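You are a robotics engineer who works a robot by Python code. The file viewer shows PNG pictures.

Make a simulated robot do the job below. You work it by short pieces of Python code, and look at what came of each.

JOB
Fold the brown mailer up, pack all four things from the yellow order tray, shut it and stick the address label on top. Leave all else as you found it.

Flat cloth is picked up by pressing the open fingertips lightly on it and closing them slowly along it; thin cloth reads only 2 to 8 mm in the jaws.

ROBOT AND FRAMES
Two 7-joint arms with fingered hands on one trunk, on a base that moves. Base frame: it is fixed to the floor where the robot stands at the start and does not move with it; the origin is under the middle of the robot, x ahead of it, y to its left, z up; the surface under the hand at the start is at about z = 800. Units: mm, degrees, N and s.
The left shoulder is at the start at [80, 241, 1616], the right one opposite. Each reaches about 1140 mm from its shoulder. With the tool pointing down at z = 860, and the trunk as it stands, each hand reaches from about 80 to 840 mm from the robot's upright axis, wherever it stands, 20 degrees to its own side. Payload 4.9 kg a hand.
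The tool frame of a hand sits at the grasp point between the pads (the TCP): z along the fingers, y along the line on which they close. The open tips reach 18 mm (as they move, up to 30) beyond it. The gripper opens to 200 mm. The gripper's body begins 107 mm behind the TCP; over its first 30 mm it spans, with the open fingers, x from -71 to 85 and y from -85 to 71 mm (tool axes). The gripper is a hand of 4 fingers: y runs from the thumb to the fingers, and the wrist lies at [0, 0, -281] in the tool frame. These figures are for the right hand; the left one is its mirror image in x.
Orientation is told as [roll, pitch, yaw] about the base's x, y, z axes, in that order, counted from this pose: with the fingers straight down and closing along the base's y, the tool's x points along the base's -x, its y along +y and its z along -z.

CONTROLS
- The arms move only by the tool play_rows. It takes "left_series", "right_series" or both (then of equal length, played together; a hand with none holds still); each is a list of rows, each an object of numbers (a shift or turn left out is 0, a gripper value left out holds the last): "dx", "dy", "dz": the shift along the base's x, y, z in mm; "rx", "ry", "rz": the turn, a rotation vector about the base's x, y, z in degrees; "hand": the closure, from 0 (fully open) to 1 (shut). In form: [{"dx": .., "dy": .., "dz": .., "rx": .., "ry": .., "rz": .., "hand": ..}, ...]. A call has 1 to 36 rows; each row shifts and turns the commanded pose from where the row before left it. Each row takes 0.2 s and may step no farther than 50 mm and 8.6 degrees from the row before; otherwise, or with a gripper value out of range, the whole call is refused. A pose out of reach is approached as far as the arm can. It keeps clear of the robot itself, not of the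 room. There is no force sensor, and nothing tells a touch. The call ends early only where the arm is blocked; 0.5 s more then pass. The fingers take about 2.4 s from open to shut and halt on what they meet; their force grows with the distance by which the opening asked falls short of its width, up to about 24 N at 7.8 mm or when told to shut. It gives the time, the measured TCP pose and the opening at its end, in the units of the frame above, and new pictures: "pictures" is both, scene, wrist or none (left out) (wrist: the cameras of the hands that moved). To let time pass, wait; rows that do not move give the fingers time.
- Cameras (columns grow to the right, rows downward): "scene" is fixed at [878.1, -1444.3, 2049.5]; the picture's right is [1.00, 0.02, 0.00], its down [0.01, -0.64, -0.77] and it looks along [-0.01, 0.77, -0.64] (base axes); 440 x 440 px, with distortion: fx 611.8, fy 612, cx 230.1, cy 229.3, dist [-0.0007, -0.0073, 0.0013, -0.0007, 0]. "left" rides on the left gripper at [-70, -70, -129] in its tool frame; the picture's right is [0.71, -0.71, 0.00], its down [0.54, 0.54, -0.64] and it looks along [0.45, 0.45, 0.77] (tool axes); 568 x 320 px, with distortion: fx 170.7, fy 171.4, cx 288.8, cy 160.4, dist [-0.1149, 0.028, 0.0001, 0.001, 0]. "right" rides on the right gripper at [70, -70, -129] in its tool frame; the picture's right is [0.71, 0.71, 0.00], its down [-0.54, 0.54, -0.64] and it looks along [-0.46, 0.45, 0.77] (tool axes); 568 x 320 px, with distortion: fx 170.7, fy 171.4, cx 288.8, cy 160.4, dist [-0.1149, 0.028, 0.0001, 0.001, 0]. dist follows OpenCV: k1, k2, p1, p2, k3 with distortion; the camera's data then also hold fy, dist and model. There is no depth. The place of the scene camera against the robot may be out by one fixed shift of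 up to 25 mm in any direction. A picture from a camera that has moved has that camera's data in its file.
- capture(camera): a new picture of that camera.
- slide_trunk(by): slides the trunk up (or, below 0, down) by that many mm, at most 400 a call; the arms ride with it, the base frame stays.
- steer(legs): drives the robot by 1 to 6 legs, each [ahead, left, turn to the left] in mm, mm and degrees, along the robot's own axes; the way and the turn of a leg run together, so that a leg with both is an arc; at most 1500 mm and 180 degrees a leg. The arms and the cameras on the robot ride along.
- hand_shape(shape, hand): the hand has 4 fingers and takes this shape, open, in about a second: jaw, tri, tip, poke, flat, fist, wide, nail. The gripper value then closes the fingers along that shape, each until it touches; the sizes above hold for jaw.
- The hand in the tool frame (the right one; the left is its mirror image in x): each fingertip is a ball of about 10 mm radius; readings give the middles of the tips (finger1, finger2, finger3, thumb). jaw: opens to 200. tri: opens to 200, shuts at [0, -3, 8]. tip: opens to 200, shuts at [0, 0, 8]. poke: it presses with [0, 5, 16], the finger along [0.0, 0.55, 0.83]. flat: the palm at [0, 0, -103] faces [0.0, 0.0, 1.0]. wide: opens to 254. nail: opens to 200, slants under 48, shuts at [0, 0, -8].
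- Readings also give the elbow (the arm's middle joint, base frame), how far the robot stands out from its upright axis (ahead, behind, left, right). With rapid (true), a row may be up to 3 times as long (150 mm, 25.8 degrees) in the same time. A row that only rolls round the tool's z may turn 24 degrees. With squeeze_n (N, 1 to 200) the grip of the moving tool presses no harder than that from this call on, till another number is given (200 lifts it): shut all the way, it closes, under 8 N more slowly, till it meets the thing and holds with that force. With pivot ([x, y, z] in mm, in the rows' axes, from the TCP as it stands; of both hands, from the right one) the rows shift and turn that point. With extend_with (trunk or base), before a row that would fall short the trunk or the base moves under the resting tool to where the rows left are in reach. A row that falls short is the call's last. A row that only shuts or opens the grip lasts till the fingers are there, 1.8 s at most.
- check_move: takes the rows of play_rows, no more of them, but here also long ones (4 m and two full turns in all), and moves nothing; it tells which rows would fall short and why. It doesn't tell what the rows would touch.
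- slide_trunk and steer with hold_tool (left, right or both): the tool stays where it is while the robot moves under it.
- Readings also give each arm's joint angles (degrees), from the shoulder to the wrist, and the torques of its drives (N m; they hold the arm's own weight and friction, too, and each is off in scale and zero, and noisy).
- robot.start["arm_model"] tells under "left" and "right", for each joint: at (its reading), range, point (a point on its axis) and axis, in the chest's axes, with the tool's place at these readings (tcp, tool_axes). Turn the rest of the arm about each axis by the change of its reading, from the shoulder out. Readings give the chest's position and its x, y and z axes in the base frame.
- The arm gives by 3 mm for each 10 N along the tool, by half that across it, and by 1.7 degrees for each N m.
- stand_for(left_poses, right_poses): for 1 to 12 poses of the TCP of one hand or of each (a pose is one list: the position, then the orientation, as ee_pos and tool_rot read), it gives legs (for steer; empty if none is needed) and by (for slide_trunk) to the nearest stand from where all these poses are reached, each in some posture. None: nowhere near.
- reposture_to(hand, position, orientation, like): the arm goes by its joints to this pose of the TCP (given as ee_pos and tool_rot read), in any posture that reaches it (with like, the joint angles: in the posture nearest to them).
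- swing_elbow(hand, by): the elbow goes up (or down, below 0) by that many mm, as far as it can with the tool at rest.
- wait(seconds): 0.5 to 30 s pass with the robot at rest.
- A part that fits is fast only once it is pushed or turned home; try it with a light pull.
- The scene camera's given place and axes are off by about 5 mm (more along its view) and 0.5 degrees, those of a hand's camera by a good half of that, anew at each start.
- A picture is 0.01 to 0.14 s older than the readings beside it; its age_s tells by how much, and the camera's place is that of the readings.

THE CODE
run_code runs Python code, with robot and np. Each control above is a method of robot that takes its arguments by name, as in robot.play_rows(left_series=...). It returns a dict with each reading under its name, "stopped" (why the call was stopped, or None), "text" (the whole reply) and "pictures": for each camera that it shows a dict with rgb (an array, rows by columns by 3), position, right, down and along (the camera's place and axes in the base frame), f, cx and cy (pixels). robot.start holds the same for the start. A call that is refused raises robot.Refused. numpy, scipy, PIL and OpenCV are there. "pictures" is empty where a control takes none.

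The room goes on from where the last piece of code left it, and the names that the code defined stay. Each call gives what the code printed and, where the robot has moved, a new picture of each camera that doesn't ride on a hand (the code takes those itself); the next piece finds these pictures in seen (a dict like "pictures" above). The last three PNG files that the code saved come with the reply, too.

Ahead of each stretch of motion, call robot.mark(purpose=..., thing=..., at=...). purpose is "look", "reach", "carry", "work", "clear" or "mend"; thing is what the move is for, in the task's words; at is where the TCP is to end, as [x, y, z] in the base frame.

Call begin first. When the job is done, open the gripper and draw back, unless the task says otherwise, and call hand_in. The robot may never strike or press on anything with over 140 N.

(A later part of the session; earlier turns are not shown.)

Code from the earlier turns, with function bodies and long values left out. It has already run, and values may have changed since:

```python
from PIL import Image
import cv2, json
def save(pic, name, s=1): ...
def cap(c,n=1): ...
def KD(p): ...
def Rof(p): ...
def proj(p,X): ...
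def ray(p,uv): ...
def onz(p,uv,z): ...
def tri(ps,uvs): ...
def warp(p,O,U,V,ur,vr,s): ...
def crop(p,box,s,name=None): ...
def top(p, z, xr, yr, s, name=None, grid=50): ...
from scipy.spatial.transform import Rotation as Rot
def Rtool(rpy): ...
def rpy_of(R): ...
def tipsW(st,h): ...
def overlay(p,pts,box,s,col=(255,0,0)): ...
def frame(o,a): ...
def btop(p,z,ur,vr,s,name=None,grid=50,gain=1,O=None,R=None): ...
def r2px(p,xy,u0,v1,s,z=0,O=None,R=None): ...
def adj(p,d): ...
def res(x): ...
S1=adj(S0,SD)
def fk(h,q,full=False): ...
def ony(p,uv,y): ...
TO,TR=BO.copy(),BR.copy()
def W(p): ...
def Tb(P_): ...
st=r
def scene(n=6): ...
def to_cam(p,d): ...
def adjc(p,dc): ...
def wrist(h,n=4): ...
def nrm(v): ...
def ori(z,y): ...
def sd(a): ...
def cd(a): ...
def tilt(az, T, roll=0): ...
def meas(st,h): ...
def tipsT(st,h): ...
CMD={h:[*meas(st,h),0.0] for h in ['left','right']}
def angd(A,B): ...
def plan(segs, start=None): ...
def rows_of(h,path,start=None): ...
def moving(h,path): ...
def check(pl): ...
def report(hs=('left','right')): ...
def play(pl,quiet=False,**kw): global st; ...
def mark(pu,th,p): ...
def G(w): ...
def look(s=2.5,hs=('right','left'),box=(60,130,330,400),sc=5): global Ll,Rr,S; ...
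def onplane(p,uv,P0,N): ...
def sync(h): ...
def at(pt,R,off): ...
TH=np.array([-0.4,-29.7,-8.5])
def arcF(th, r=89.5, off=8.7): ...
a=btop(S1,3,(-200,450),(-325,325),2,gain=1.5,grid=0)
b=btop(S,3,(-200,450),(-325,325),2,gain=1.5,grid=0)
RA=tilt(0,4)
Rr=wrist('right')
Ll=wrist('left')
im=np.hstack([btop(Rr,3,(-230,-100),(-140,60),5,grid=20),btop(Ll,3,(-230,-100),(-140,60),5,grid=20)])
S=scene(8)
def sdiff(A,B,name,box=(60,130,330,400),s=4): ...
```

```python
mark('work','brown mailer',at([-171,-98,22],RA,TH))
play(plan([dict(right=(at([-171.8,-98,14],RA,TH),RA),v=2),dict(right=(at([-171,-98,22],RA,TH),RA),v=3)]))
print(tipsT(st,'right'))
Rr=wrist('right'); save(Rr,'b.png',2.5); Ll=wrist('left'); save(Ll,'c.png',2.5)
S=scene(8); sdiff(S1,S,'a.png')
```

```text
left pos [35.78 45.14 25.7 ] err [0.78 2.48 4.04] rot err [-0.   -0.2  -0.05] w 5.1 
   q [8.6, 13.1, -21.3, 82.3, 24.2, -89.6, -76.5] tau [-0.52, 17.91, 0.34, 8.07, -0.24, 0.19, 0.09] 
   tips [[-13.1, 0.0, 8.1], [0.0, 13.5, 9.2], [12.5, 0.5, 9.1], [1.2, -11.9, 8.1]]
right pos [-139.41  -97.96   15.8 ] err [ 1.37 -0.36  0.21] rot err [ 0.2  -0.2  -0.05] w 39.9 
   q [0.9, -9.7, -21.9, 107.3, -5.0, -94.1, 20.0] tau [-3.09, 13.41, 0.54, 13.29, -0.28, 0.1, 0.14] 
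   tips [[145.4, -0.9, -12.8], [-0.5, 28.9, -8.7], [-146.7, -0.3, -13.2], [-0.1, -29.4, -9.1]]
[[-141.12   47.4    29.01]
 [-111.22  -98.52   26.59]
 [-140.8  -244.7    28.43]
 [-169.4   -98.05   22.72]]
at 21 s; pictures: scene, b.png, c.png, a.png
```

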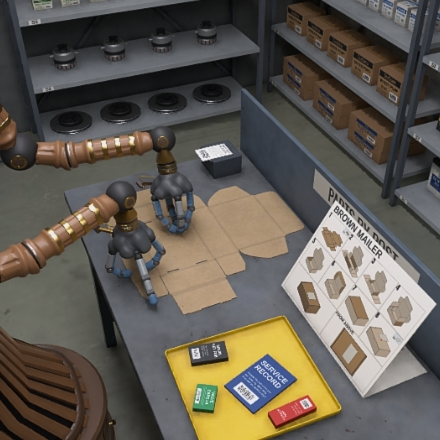

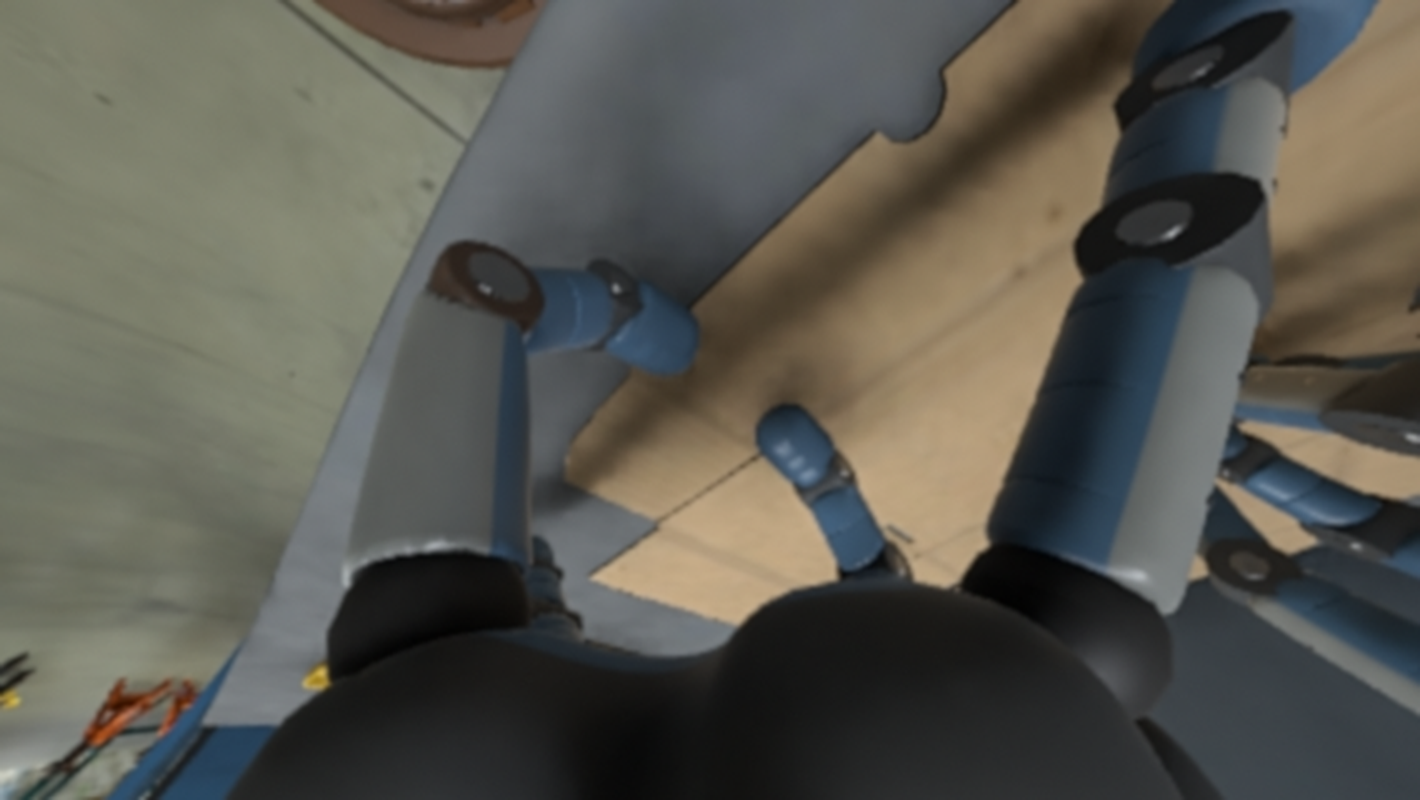

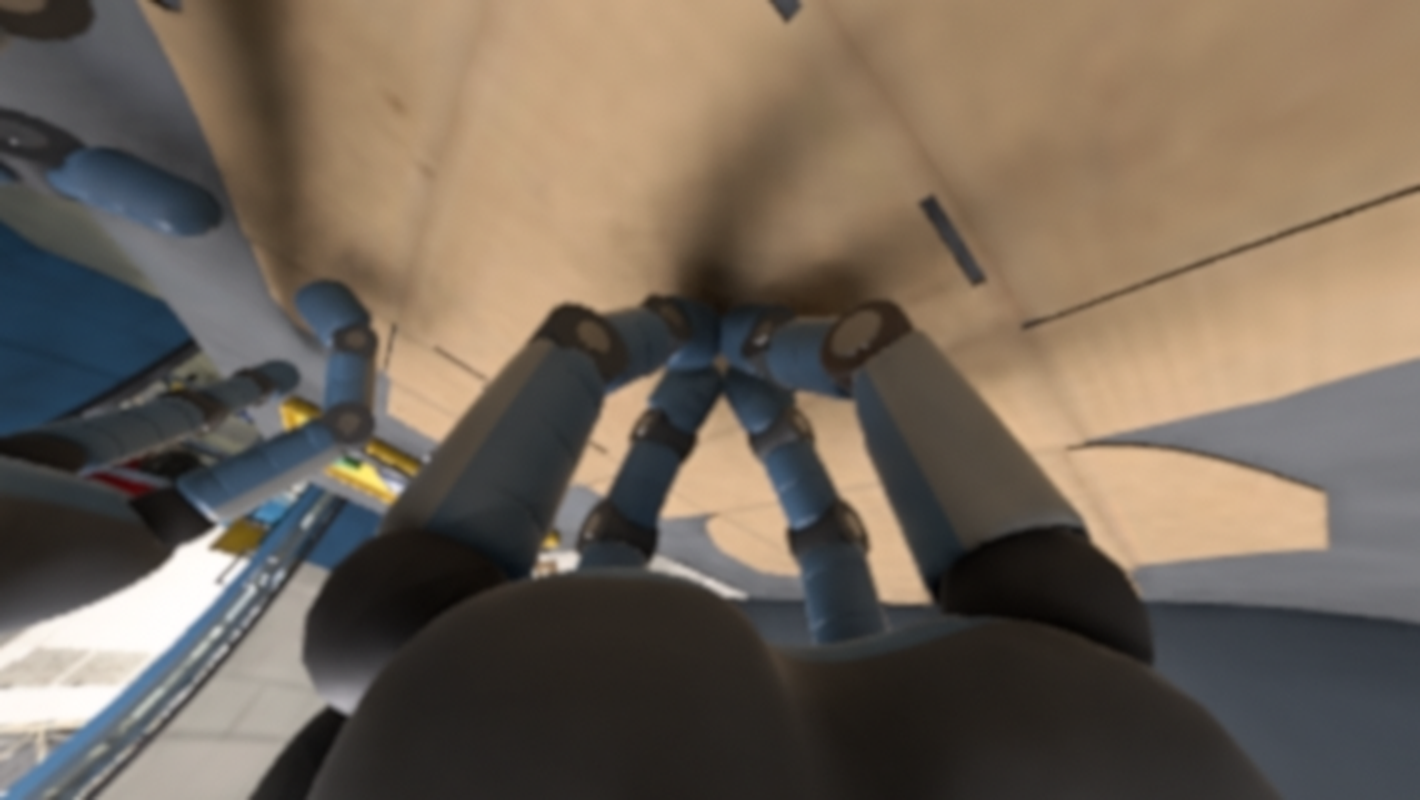

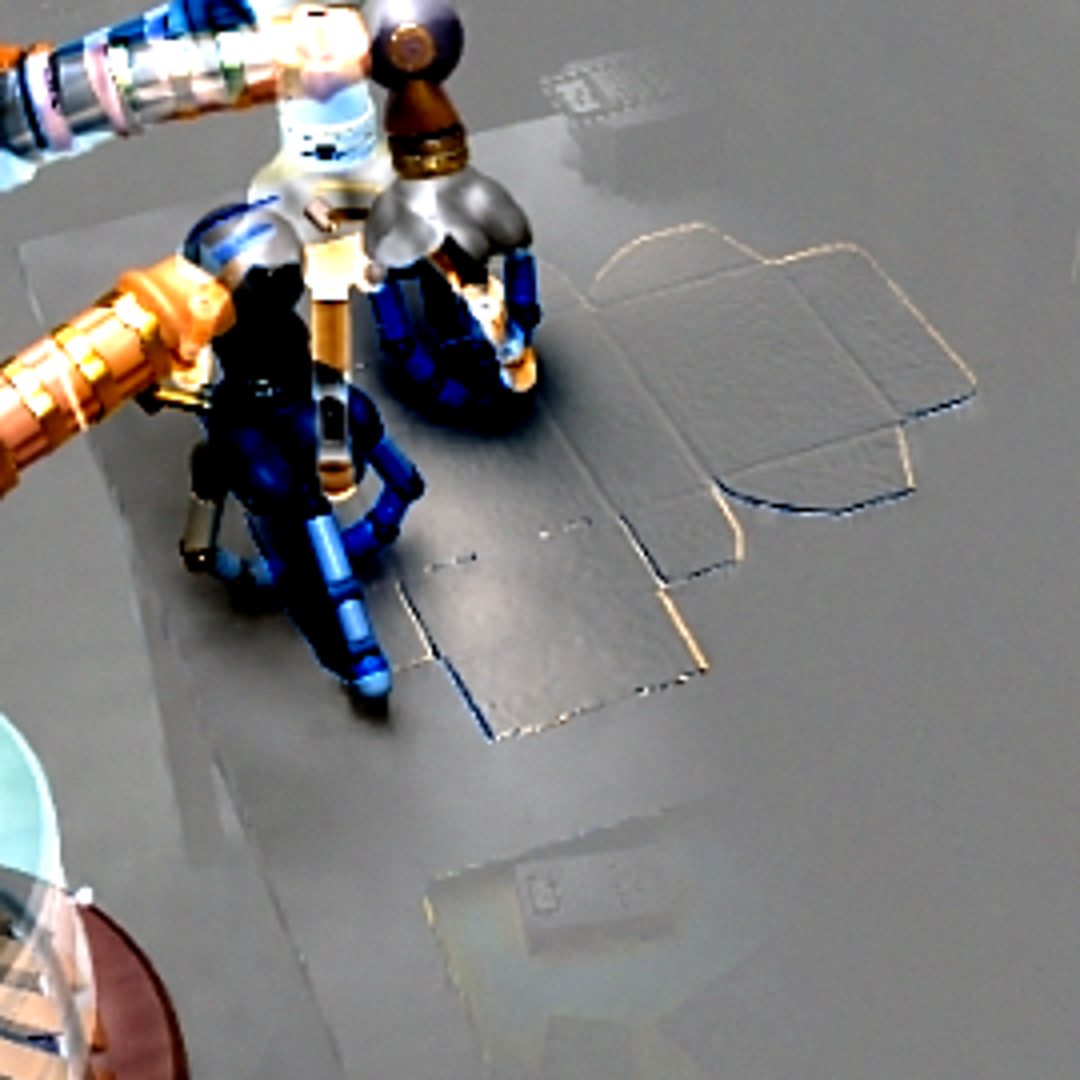

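```python
mark('mend','brown mailer',at([-167,-35,9.3],RA,TH))
Lp=CMD['left'][0]+[0,0,-3]
play(plan([dict(right=(at([-181,-35,17],RA,TH),RA),v=20),dict(left=(Lp,None),right=(at([-179,-35,9.3],RA,TH),RA),v=4),dict(right=(at([-167,-35,9.3],RA,TH),RA),v=2.5)]))
print(tipsT(st,'right'))
Rr=wrist('right'); crop(Rr,(170,60,420,245),5,'a.png'); Ll=wrist('left')
im=np.hstack([btop(Rr,3,(-230,-100),(-100,100),5,grid=20),btop(Ll,3,(-230,-100),(-100,100),5,grid=20)])
Image.fromarray(im).save('c.png')
Sp=S; S=scene(8); sdiff(Sp,S,'b.png')
```

```text
left pos [36.16 45.52 24.8 ] err [1.16 2.85 6.14] rot err [ 0.   -0.4   0.05] w 4.6 
   q [8.7, 13.2, -21.3, 82.0, 24.1, -89.3, -76.7] tau [-1.32, 14.88, -0.77, 5.89, -0.27, -0.14, 0.09] 
   tips [[-13.3, 0.2, 7.8], [0.0, 13.5, 9.2], [12.7, 1.4, 8.7], [-0.6, -11.4, 7.6]]
right pos [-140.05  -35.1     5.3 ] err [-3.27 -0.5   2.41] rot err [ 0.    0.4  -0.15] w 41.2 
   q [-2.4, -5.3, -27.5, 101.5, -4.2, -93.5, 29.2] tau [-1.5, 19.67, 2.42, 13.48, -1.11, 2.51, 0.22] 
   tips [[145.4, -0.9, -12.8], [-0.5, 28.9, -8.7], [-146.7, -0.3, -13.2], [-0.3, -33.6, -6.7]]
[[-141.37  110.3    18.02]
 [-111.75  -35.67   15.8 ]
 [-141.56 -181.8    18.46]
 [-174.01  -35.31    9.88]]
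at 24 s; pictures: scene, a.png, c.png, b.png
```

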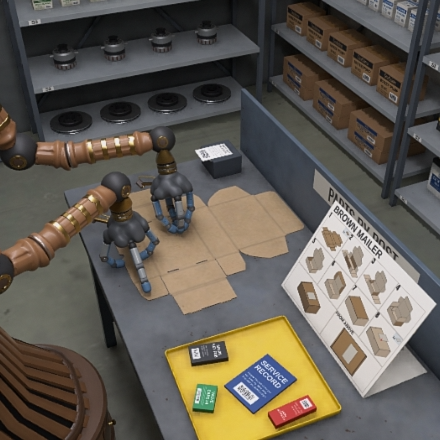

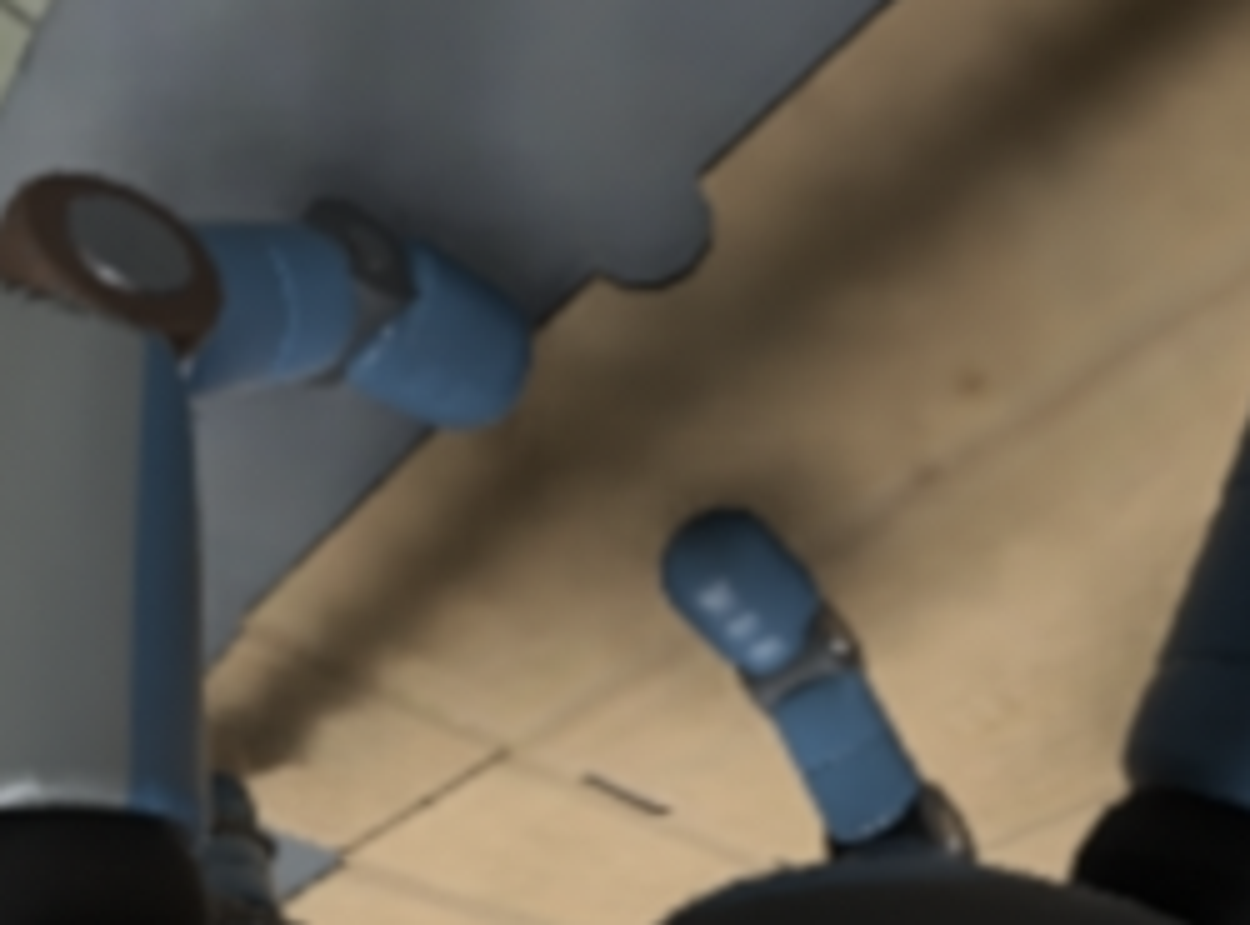

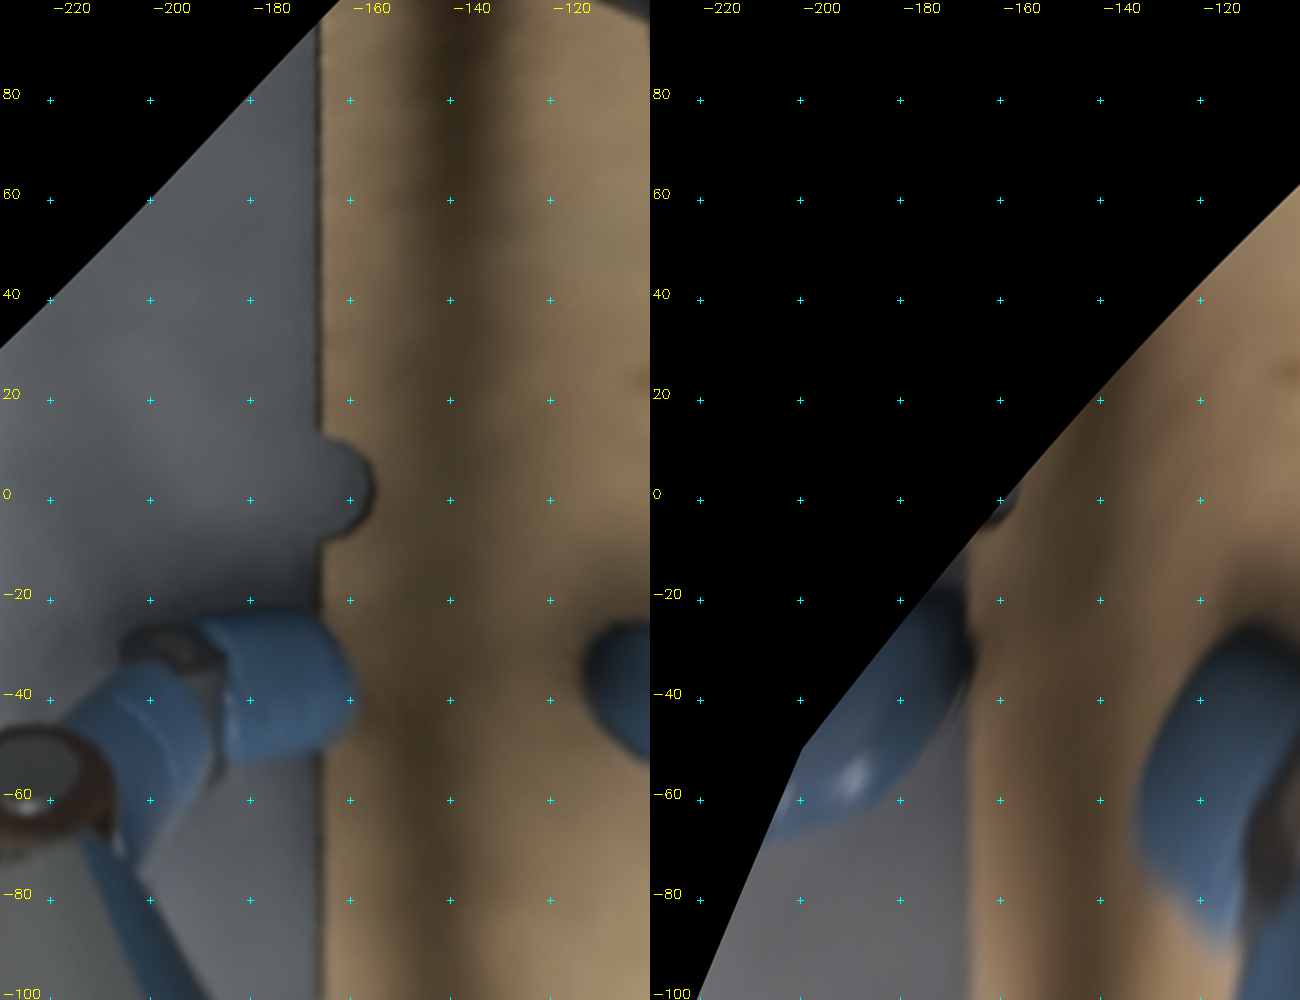

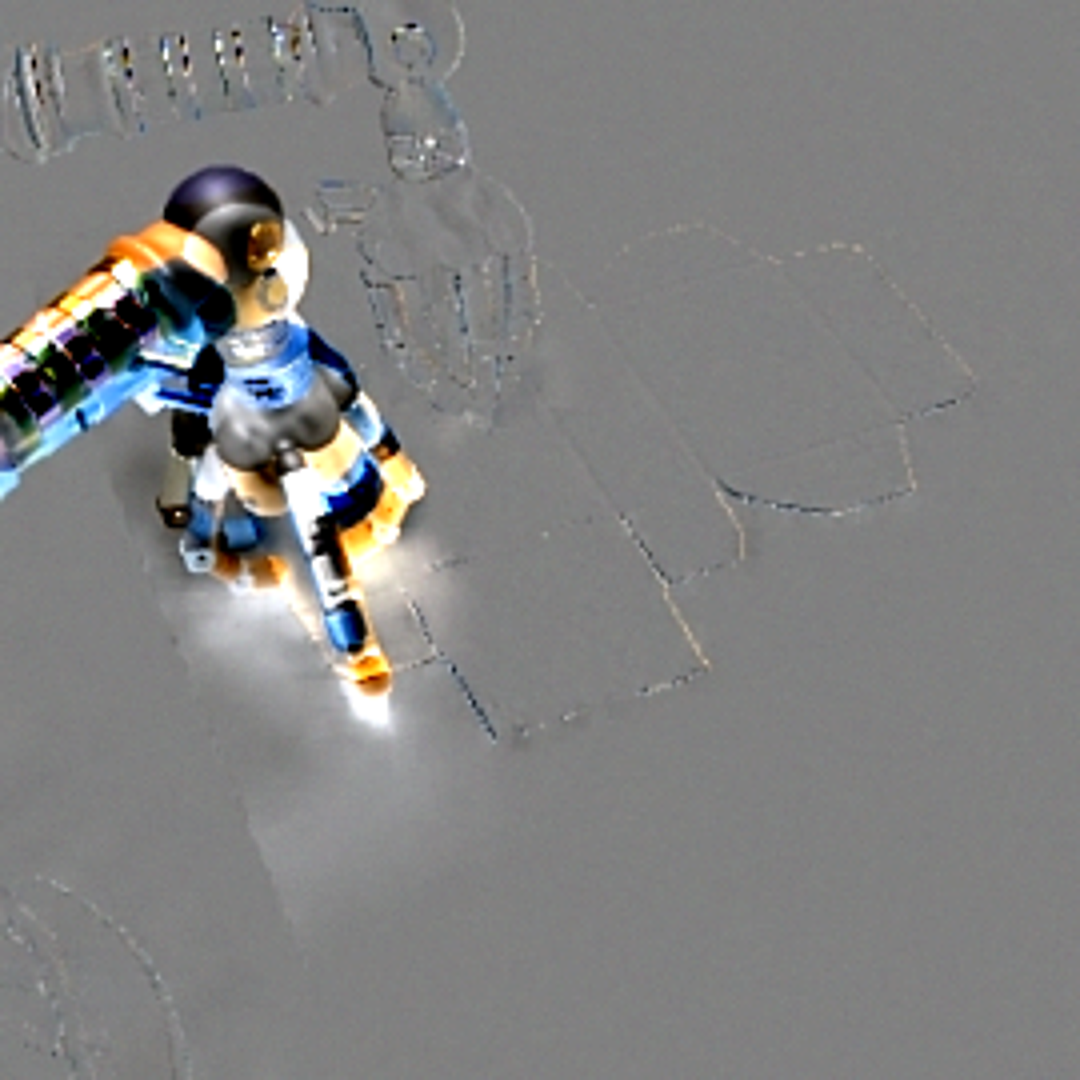

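```python
mark('work','brown mailer',at([-167,-35,18],RA,TH))
play(plan([dict(right=(at([-167,-35,18],RA,TH),RA),v=1.8)]))
print(tipsT(st,'right'))
Rr=wrist('right'); crop(Rr,(170,60,420,245),5,'a.png'); Ll=wrist('left')
im=np.hstack([btop(Rr,3,(-230,-100),(-100,100),5,grid=20),btop(Ll,3,(-230,-100),(-100,100),5,grid=20)])
Image.fromarray(im).save('c.png')
Sp=S; S=scene(8); sdiff(Sp,S,'b.png')
```

```text
left pos [37.56 45.21 24.8 ] err [2.56 2.55 6.14] rot err [ 0.   -0.5   0.05] w 5.7 
   q [8.6, 13.2, -21.3, 82.0, 24.1, -89.3, -76.7] tau [-0.92, 13.37, -0.56, 5.5, -0.44, -0.86, 0.12] 
   tips [[-12.7, -0.1, 7.8], [0.0, 13.5, 9.2], [13.3, 0.6, 9.3], [0.1, -12.2, 6.8]]
right pos [-138.65  -34.2    10.7 ] err [-1.87  0.4  -0.89] rot err [ 0.1  -0.   -0.05] w 39.4 
   q [-2.5, -5.5, -27.5, 102.6, -4.4, -94.1, 29.1] tau [-0.97, 19.95, 1.56, 15.76, -0.92, 1.96, 0.13] 
   tips [[145.4, -0.9, -12.8], [-0.5, 28.9, -8.7], [-146.7, -0.3, -13.2], [-0.9, -29.2, -8.4]]
[[-140.32  111.18   23.66]
 [-110.43  -34.74   21.39]
 [-140.   -180.92   23.59]
 [-168.37  -35.08   17.04]]
at 25 s; pictures: scene, a.png, c.png, b.png
```

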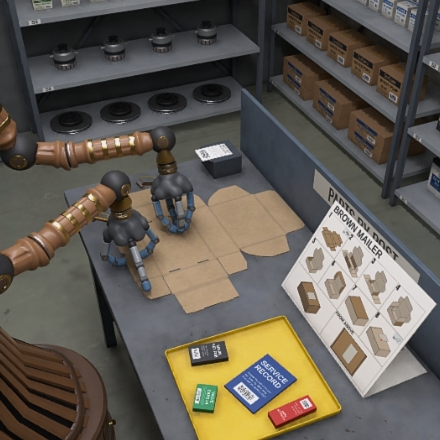

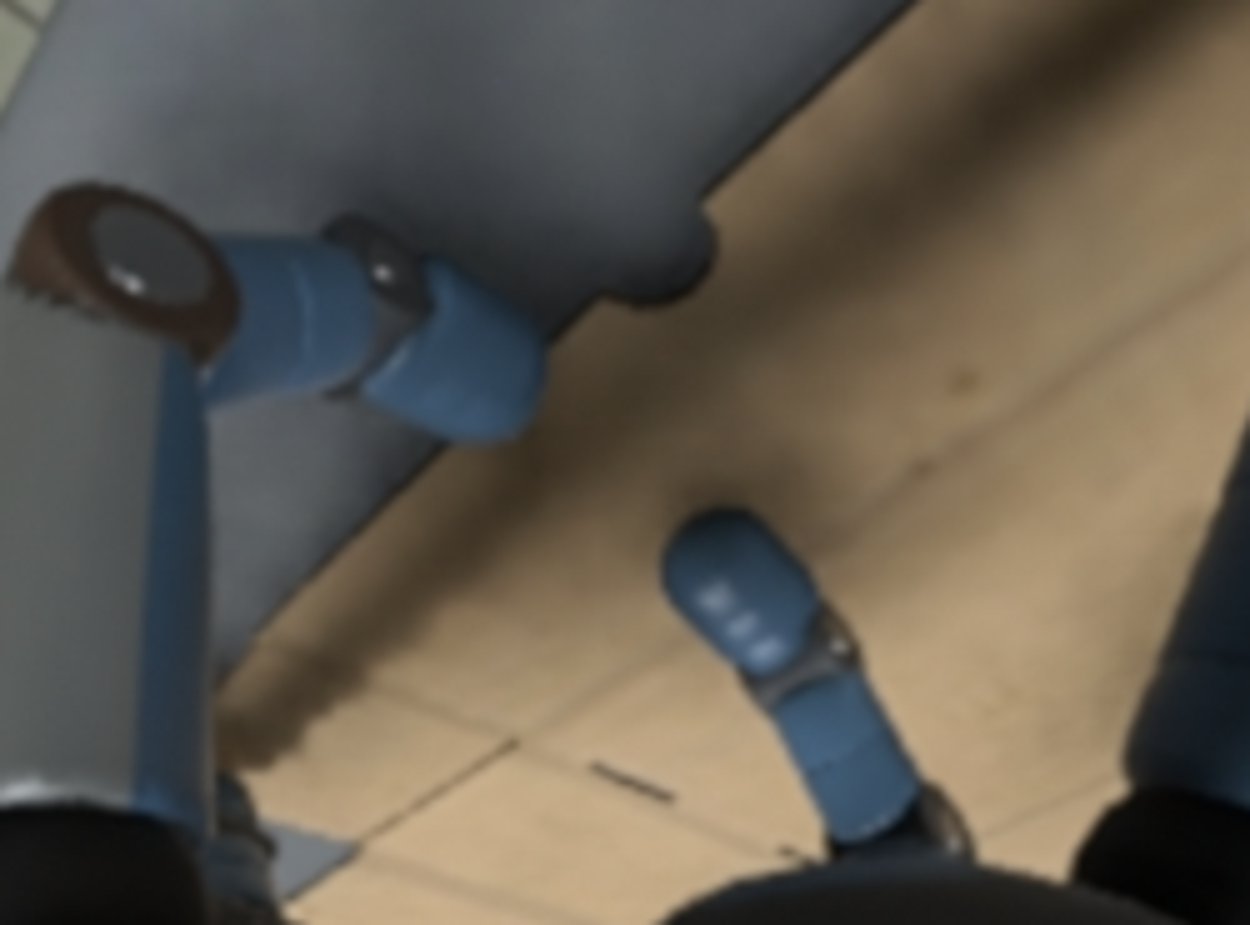

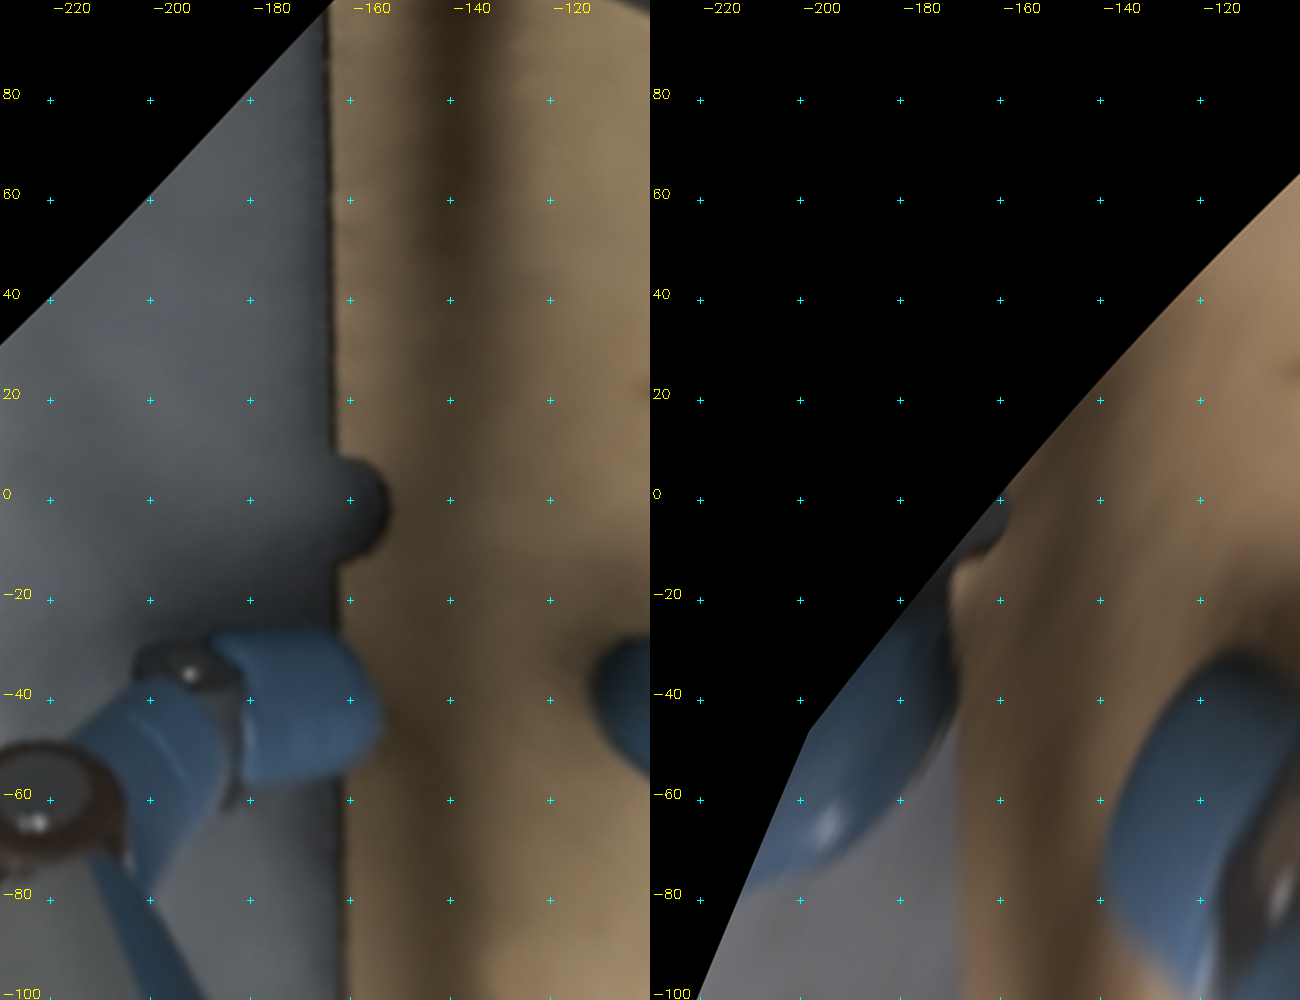

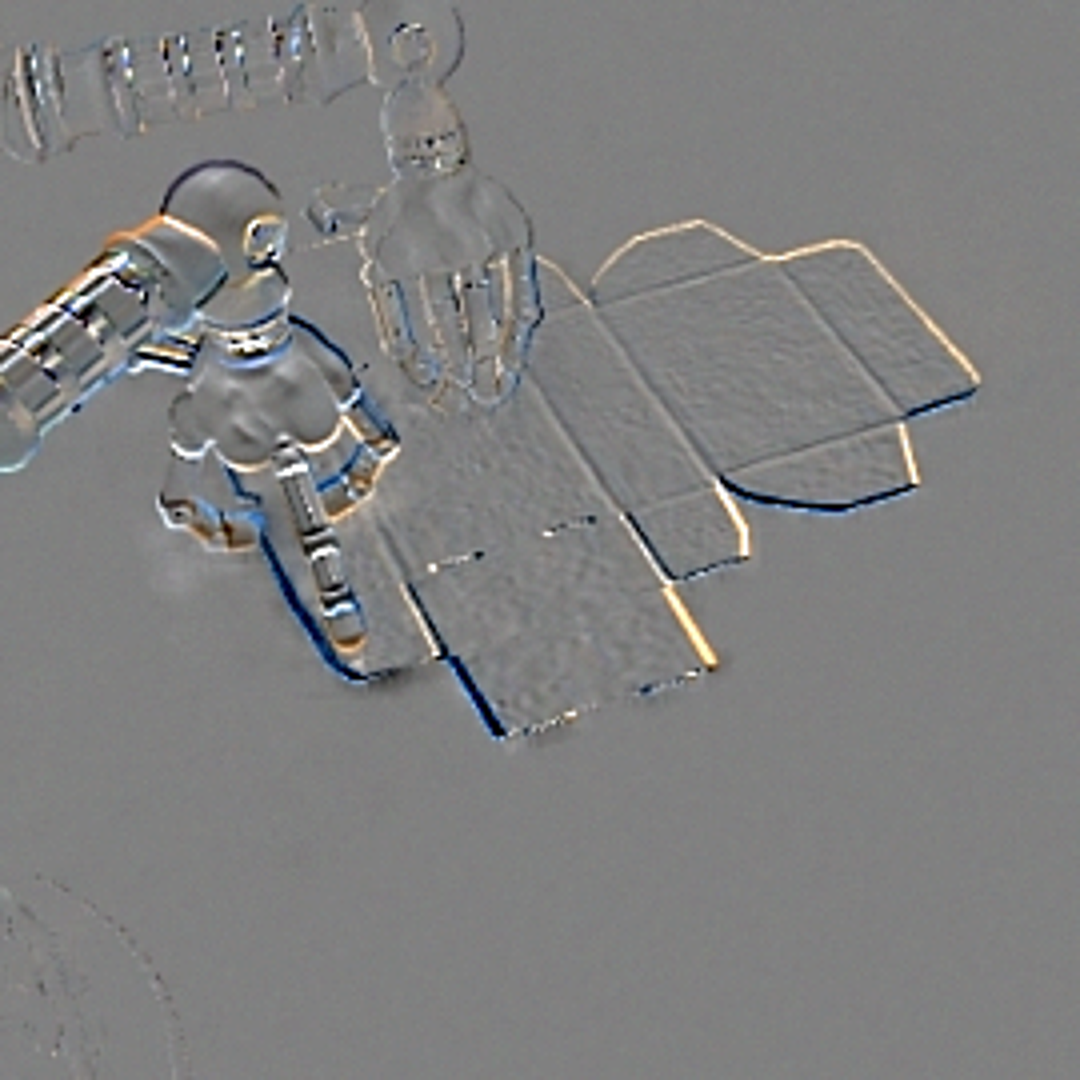

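```python
NT=TH+RA.T@np.array([7.4,0,-12.3])
print(NT, CMD['right'][0]+CMD['right'][1]@NT)
def nF(th,r,T,v=-35,hu=-83.3):
    R=tilt(0,T); return (at([hu-r*cd(th),v,0.8+r*sd(th)],R,NT),R)
mark('work','brown mailer',nF(40,77,12)[0])
play(plan([dict(right=nF(th,r,T),v=5) for th,r,T in [(8,76.6,4),(14,76.8,4),(20,77,5),(27,77,7),(34,77,9),(40,77,12)]]))
print(tipsT(st,'right'))
look(box=(80,170,260,350),sc=7)
```

```text
[ -0.4  -23.18   4.29] [-159.6  -35.     5.7]
left pos [37.95 44.38 24.9 ] err [2.95 1.71 6.24] rot err [ 0.   -0.4   0.05] w 3.9 
   q [8.7, 13.2, -21.3, 82.2, 24.1, -89.4, -76.7] tau [-1.47, 13.34, -0.91, 4.94, -0.37, -0.58, 0.14] 
   tips [[-12.7, -0.1, 7.8], [0.0, 13.5, 9.2], [13.5, 0.1, 8.5], [0.6, -11.1, 8.2]]
right pos [-118.81  -34.73   60.7 ] err [ 1.7  -0.13  1.39] rot err [ 0.1  -0.2  -0.25] w 39.9 
   q [-3.4, -7.4, -27.5, 110.3, -9.5, -93.0, 28.9] tau [-1.9, 13.96, 1.76, 13.01, -0.37, 0.32, 0.14] 
   tips [[145.4, -0.9, -12.8], [-0.5, 28.9, -8.7], [-146.7, -0.3, -13.2], [-0.4, -30.5, -8.0]]
[[-121.76  110.67   73.27]
 [ -92.4   -35.37   75.31]
 [-122.53 -181.43   73.28]
 [-150.31  -34.99   62.07]]
at 28 s; pictures: scene, a.png, b.png, c.png
```

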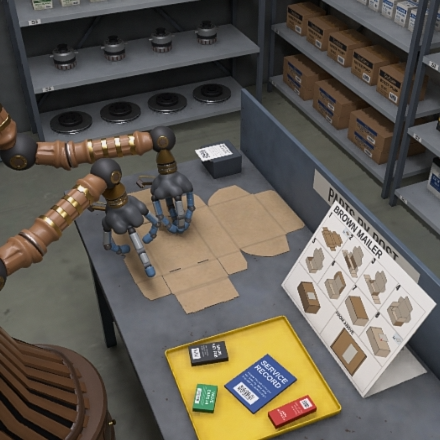

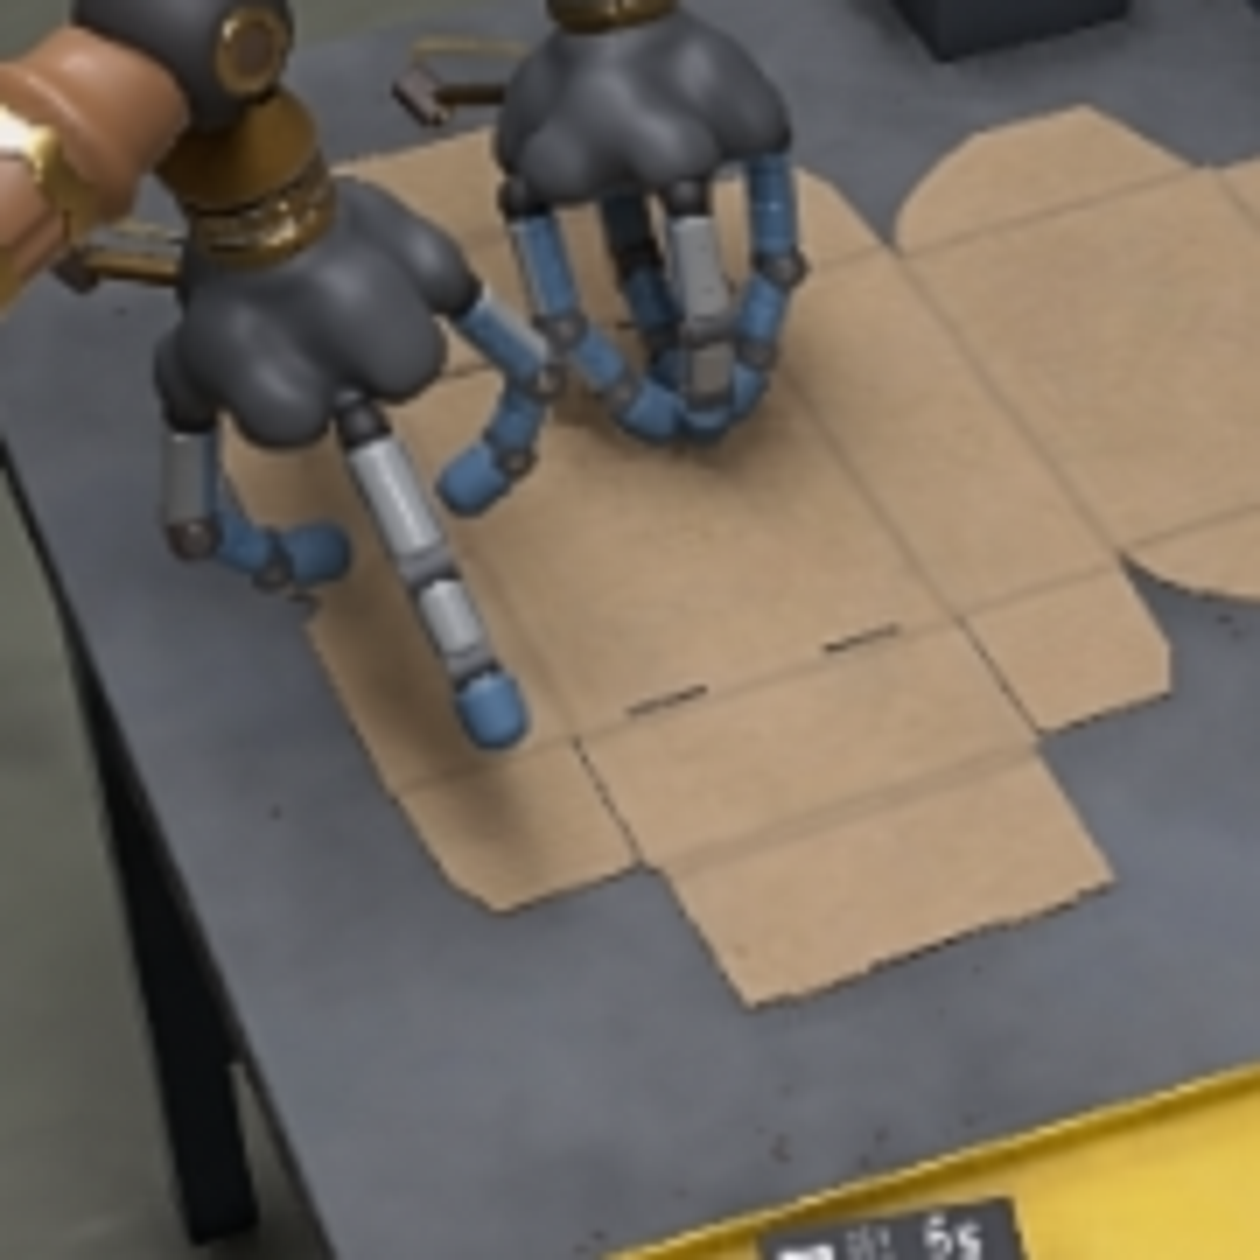

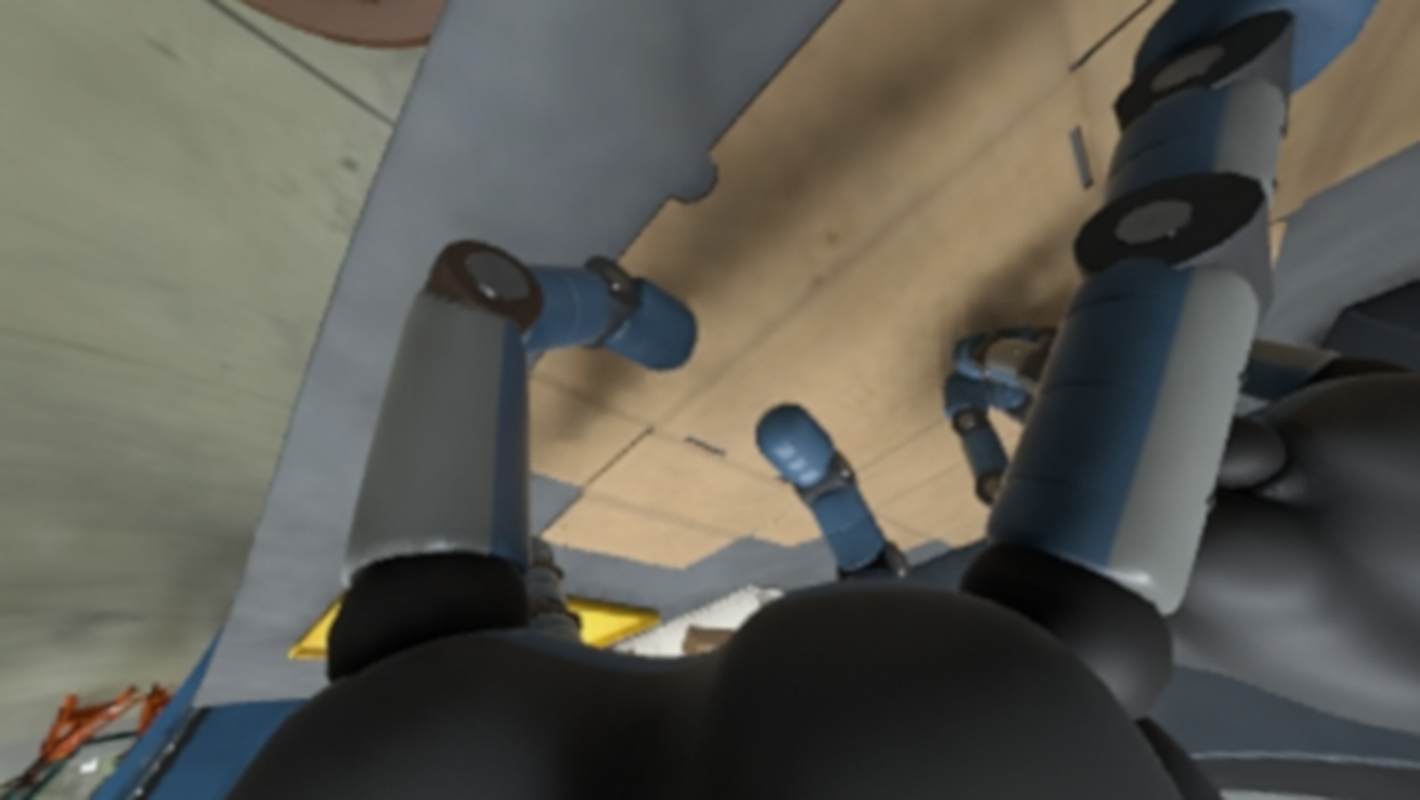

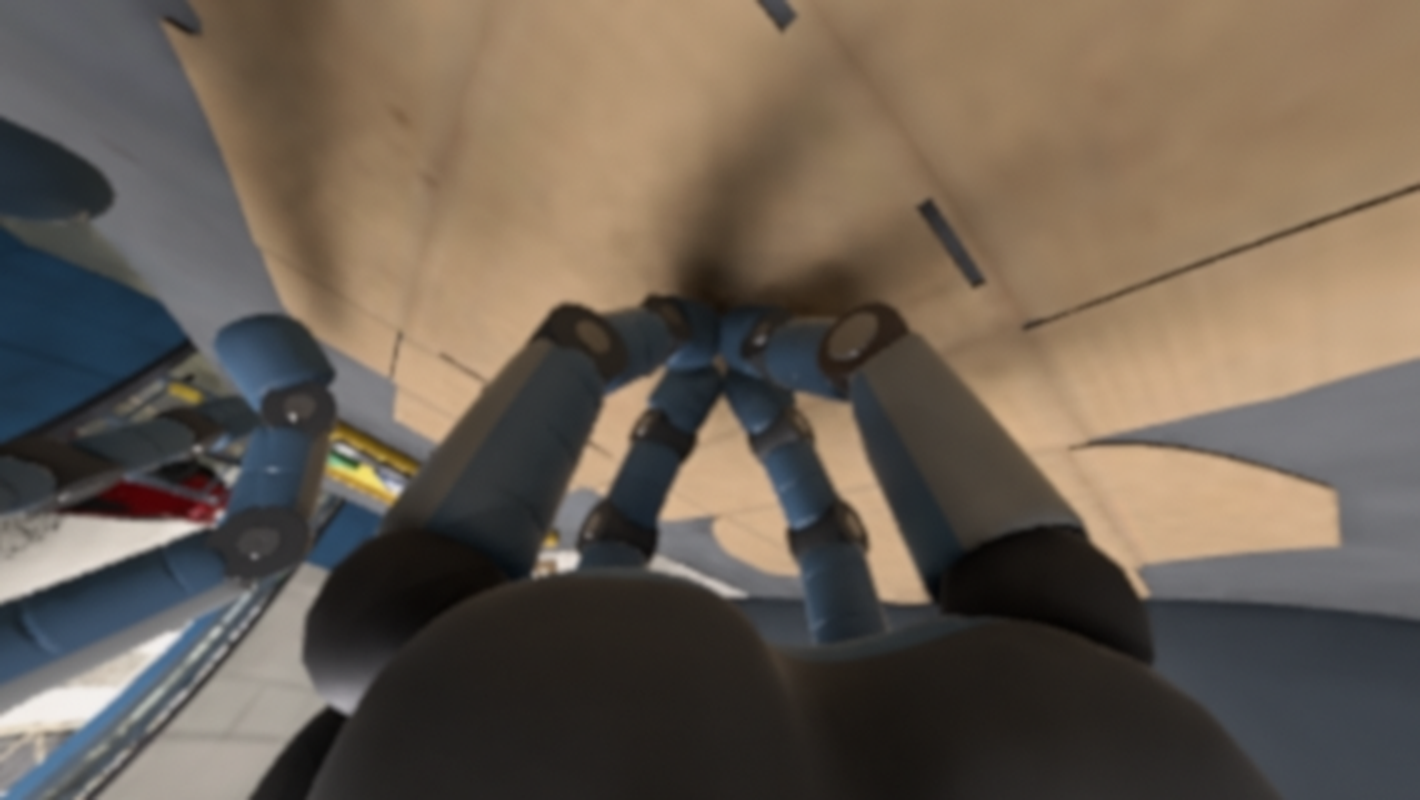

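```python
# blank model: panels in flat coordinates, hinge = (point, direction) so that +angle folds up/in
def mir(P_): return [(a,-b) for a,b in P_]
earF=[(-90,126.5),(-90,208),(-152,208),(-163,184),(-167,126.5)]
earB=[(-a,b) for a,b in earF]
dust=[(170,119),(176,138),(190,157),(212,176),(242,193),(305,193),(326,119)]
PAN={'base':(None,None,None,[(-86.5,-130.5),(86,-130.5),(86,130.5),(-86.5,130.5)]),
'front':('base',(-86.5,0),(0,1),[(-86.5,-126.5),(-168.5,-126.5),(-168.5,126.5),(-86.5,126.5)]),
'back':('base',(86,0),(0,-1),[(86,-126.5),(168,-126.5),(168,126.5),(86,126.5)]),
'lid':('back',(168,0),(0,-1),[(168,-119),(336,-119),(336,119),(168,119)]),
'tuck':('lid',(336,0),(0,-1),[(336,-116),(396,-116),(409,-110),(414,-97),(414,97),(409,110),(396,116),(336,116)])}
for s_,sg,m in (('L',1,lambda x:x),('R',-1,mir)):
    PAN['eF'+s_]=('front',(0,126.5*sg),(sg,0),m(earF)); PAN['eB'+s_]=('back',(0,126.5*sg),(sg,0),m(earB))
    PAN['d'+s_]=('lid',(0,119*sg),(sg,0),m(dust))
    PAN['o'+s_]=('base',(0,130.5*sg),(sg,0),m([(-86.5,130.5),(-86.5,211),(86.5,211),(86.5,130.5)]))
    PAN['s'+s_]=('o'+s_,(0,211*sg),(sg,0),m([(-84,211),(-84,219.5),(84,219.5),(84,211)]))
    PAN['i'+s_]=('s'+s_,(0,219.5*sg),(sg,0),m([(-83,219.5),(-81,299),(81,299),(83,219.5)]))
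BX=dict(u=0.,v=0.,a=0.); ANG={k:0. for k in PAN}
def ptf(name,ang=None,bx=None):
    ang=ANG if ang is None else ang; bx=BX if bx is None else bx
    par,hp,hd,_=PAN[name]
    if par is None: return Rot.from_euler('z',bx['a'],degrees=True).as_matrix(),np.array([bx['u'],bx['v'],0.])
    R,t=ptf(par,ang,bx); h=np.array([hp[0],hp[1],1.5]); Ri=Rot.from_rotvec(np.radians(ang[name])*np.array([hd[0],hd[1],0.])).as_matrix()
    return R@Ri,t+R@(h-Ri@h)
def ppt(name,pts,z=1.5,ang=None,bx=None):
    R,t=ptf(name,ang,bx); pts=np.atleast_2d(np.asarray(pts,float))
    return np.c_[pts,np.full(len(pts),z)]@R.T+t
def WW(P_): return np.asarray(P_)@TR.T+TO
def draw(p,box=None,s=2.5,name=None,z=3,only=None,extra=None):
    box=box or (0,0,p['rgb'].shape[1],p['rgb'].shape[0])
    im=np.array(crop(p,box,s))
    def line(Q,col):
        uv=proj(p,WW(Q)); Xc=(WW(Q)-p['position'])@Rof(p).T
        ok=(Xc[:,2]>5)&(np.hypot(Xc[:,0],Xc[:,1])<2.2*Xc[:,2])
        q=((uv+.5-box[:2])*s*16).astype(np.int64)
        for i in range(len(q)-1):
            if ok[i] and ok[i+1]: cv2.line(im,tuple(int(a) for a in q[i]),tuple(int(a) for a in q[i+1]),col,1,cv2.LINE_AA,4)
    for k in (only or PAN):
        V=ppt(k,PAN[k][3]+PAN[k][3][:1],z)
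        for a,b in zip(V[:-1],V[1:]): line(np.linspace(a,b,12),(255,0,0))
    for uu in (-46,46):
        for vv in (-123.5,123.5): line(ppt('base',np.linspace((uu-17.5,vv),(uu+17.5,vv),4),3),(0,255,0))
    for Q in (extra or []): line(np.asarray(Q,float),(0,255,255))
    if name: Image.fromarray(im).save(name)
    return im
S=scene(12)
a=btop(S1,3,(-200,450),(-325,325),1,grid=0); b=btop(S,3,(-200,450),(-325,325),1,grid=0)
def rb(im): return cv2.GaussianBlur(im[...,0].astype(np.float32)-im[...,2].astype(np.float32),(0,0),1.5)
mask=np.zeros(a.shape[:2],np.uint8); mask[470:640,100:380]=255; mask[110:530,360:600]=255
cc,M=cv2.findTransformECC(rb(a),rb(b),np.eye(2,3,dtype=np.float32),cv2.MOTION_EUCLIDEAN,(3,200,1e-7),mask,1)
o=M@np.array([200,325,1.]); BX=dict(u=float(o[0]-200),v=float(325-o[1]),a=float(-np.degrees(np.arctan2(M[1,0],M[0,0])))); print(cc,BX)
draw(S,(70,130,330,330),5,'a.png'); draw(Rr,name='b.png'); btop(S,3,(280,460),(-200,200),3,'c.png',grid=20,gain=1.5)
```

```text
0.9989580810542978 {'u': 5.153829360380769, 'v': -0.2256120890378952, 'a': 1.2973730564117432}
at 28 s; pictures: a.png, b.png, c.png
```

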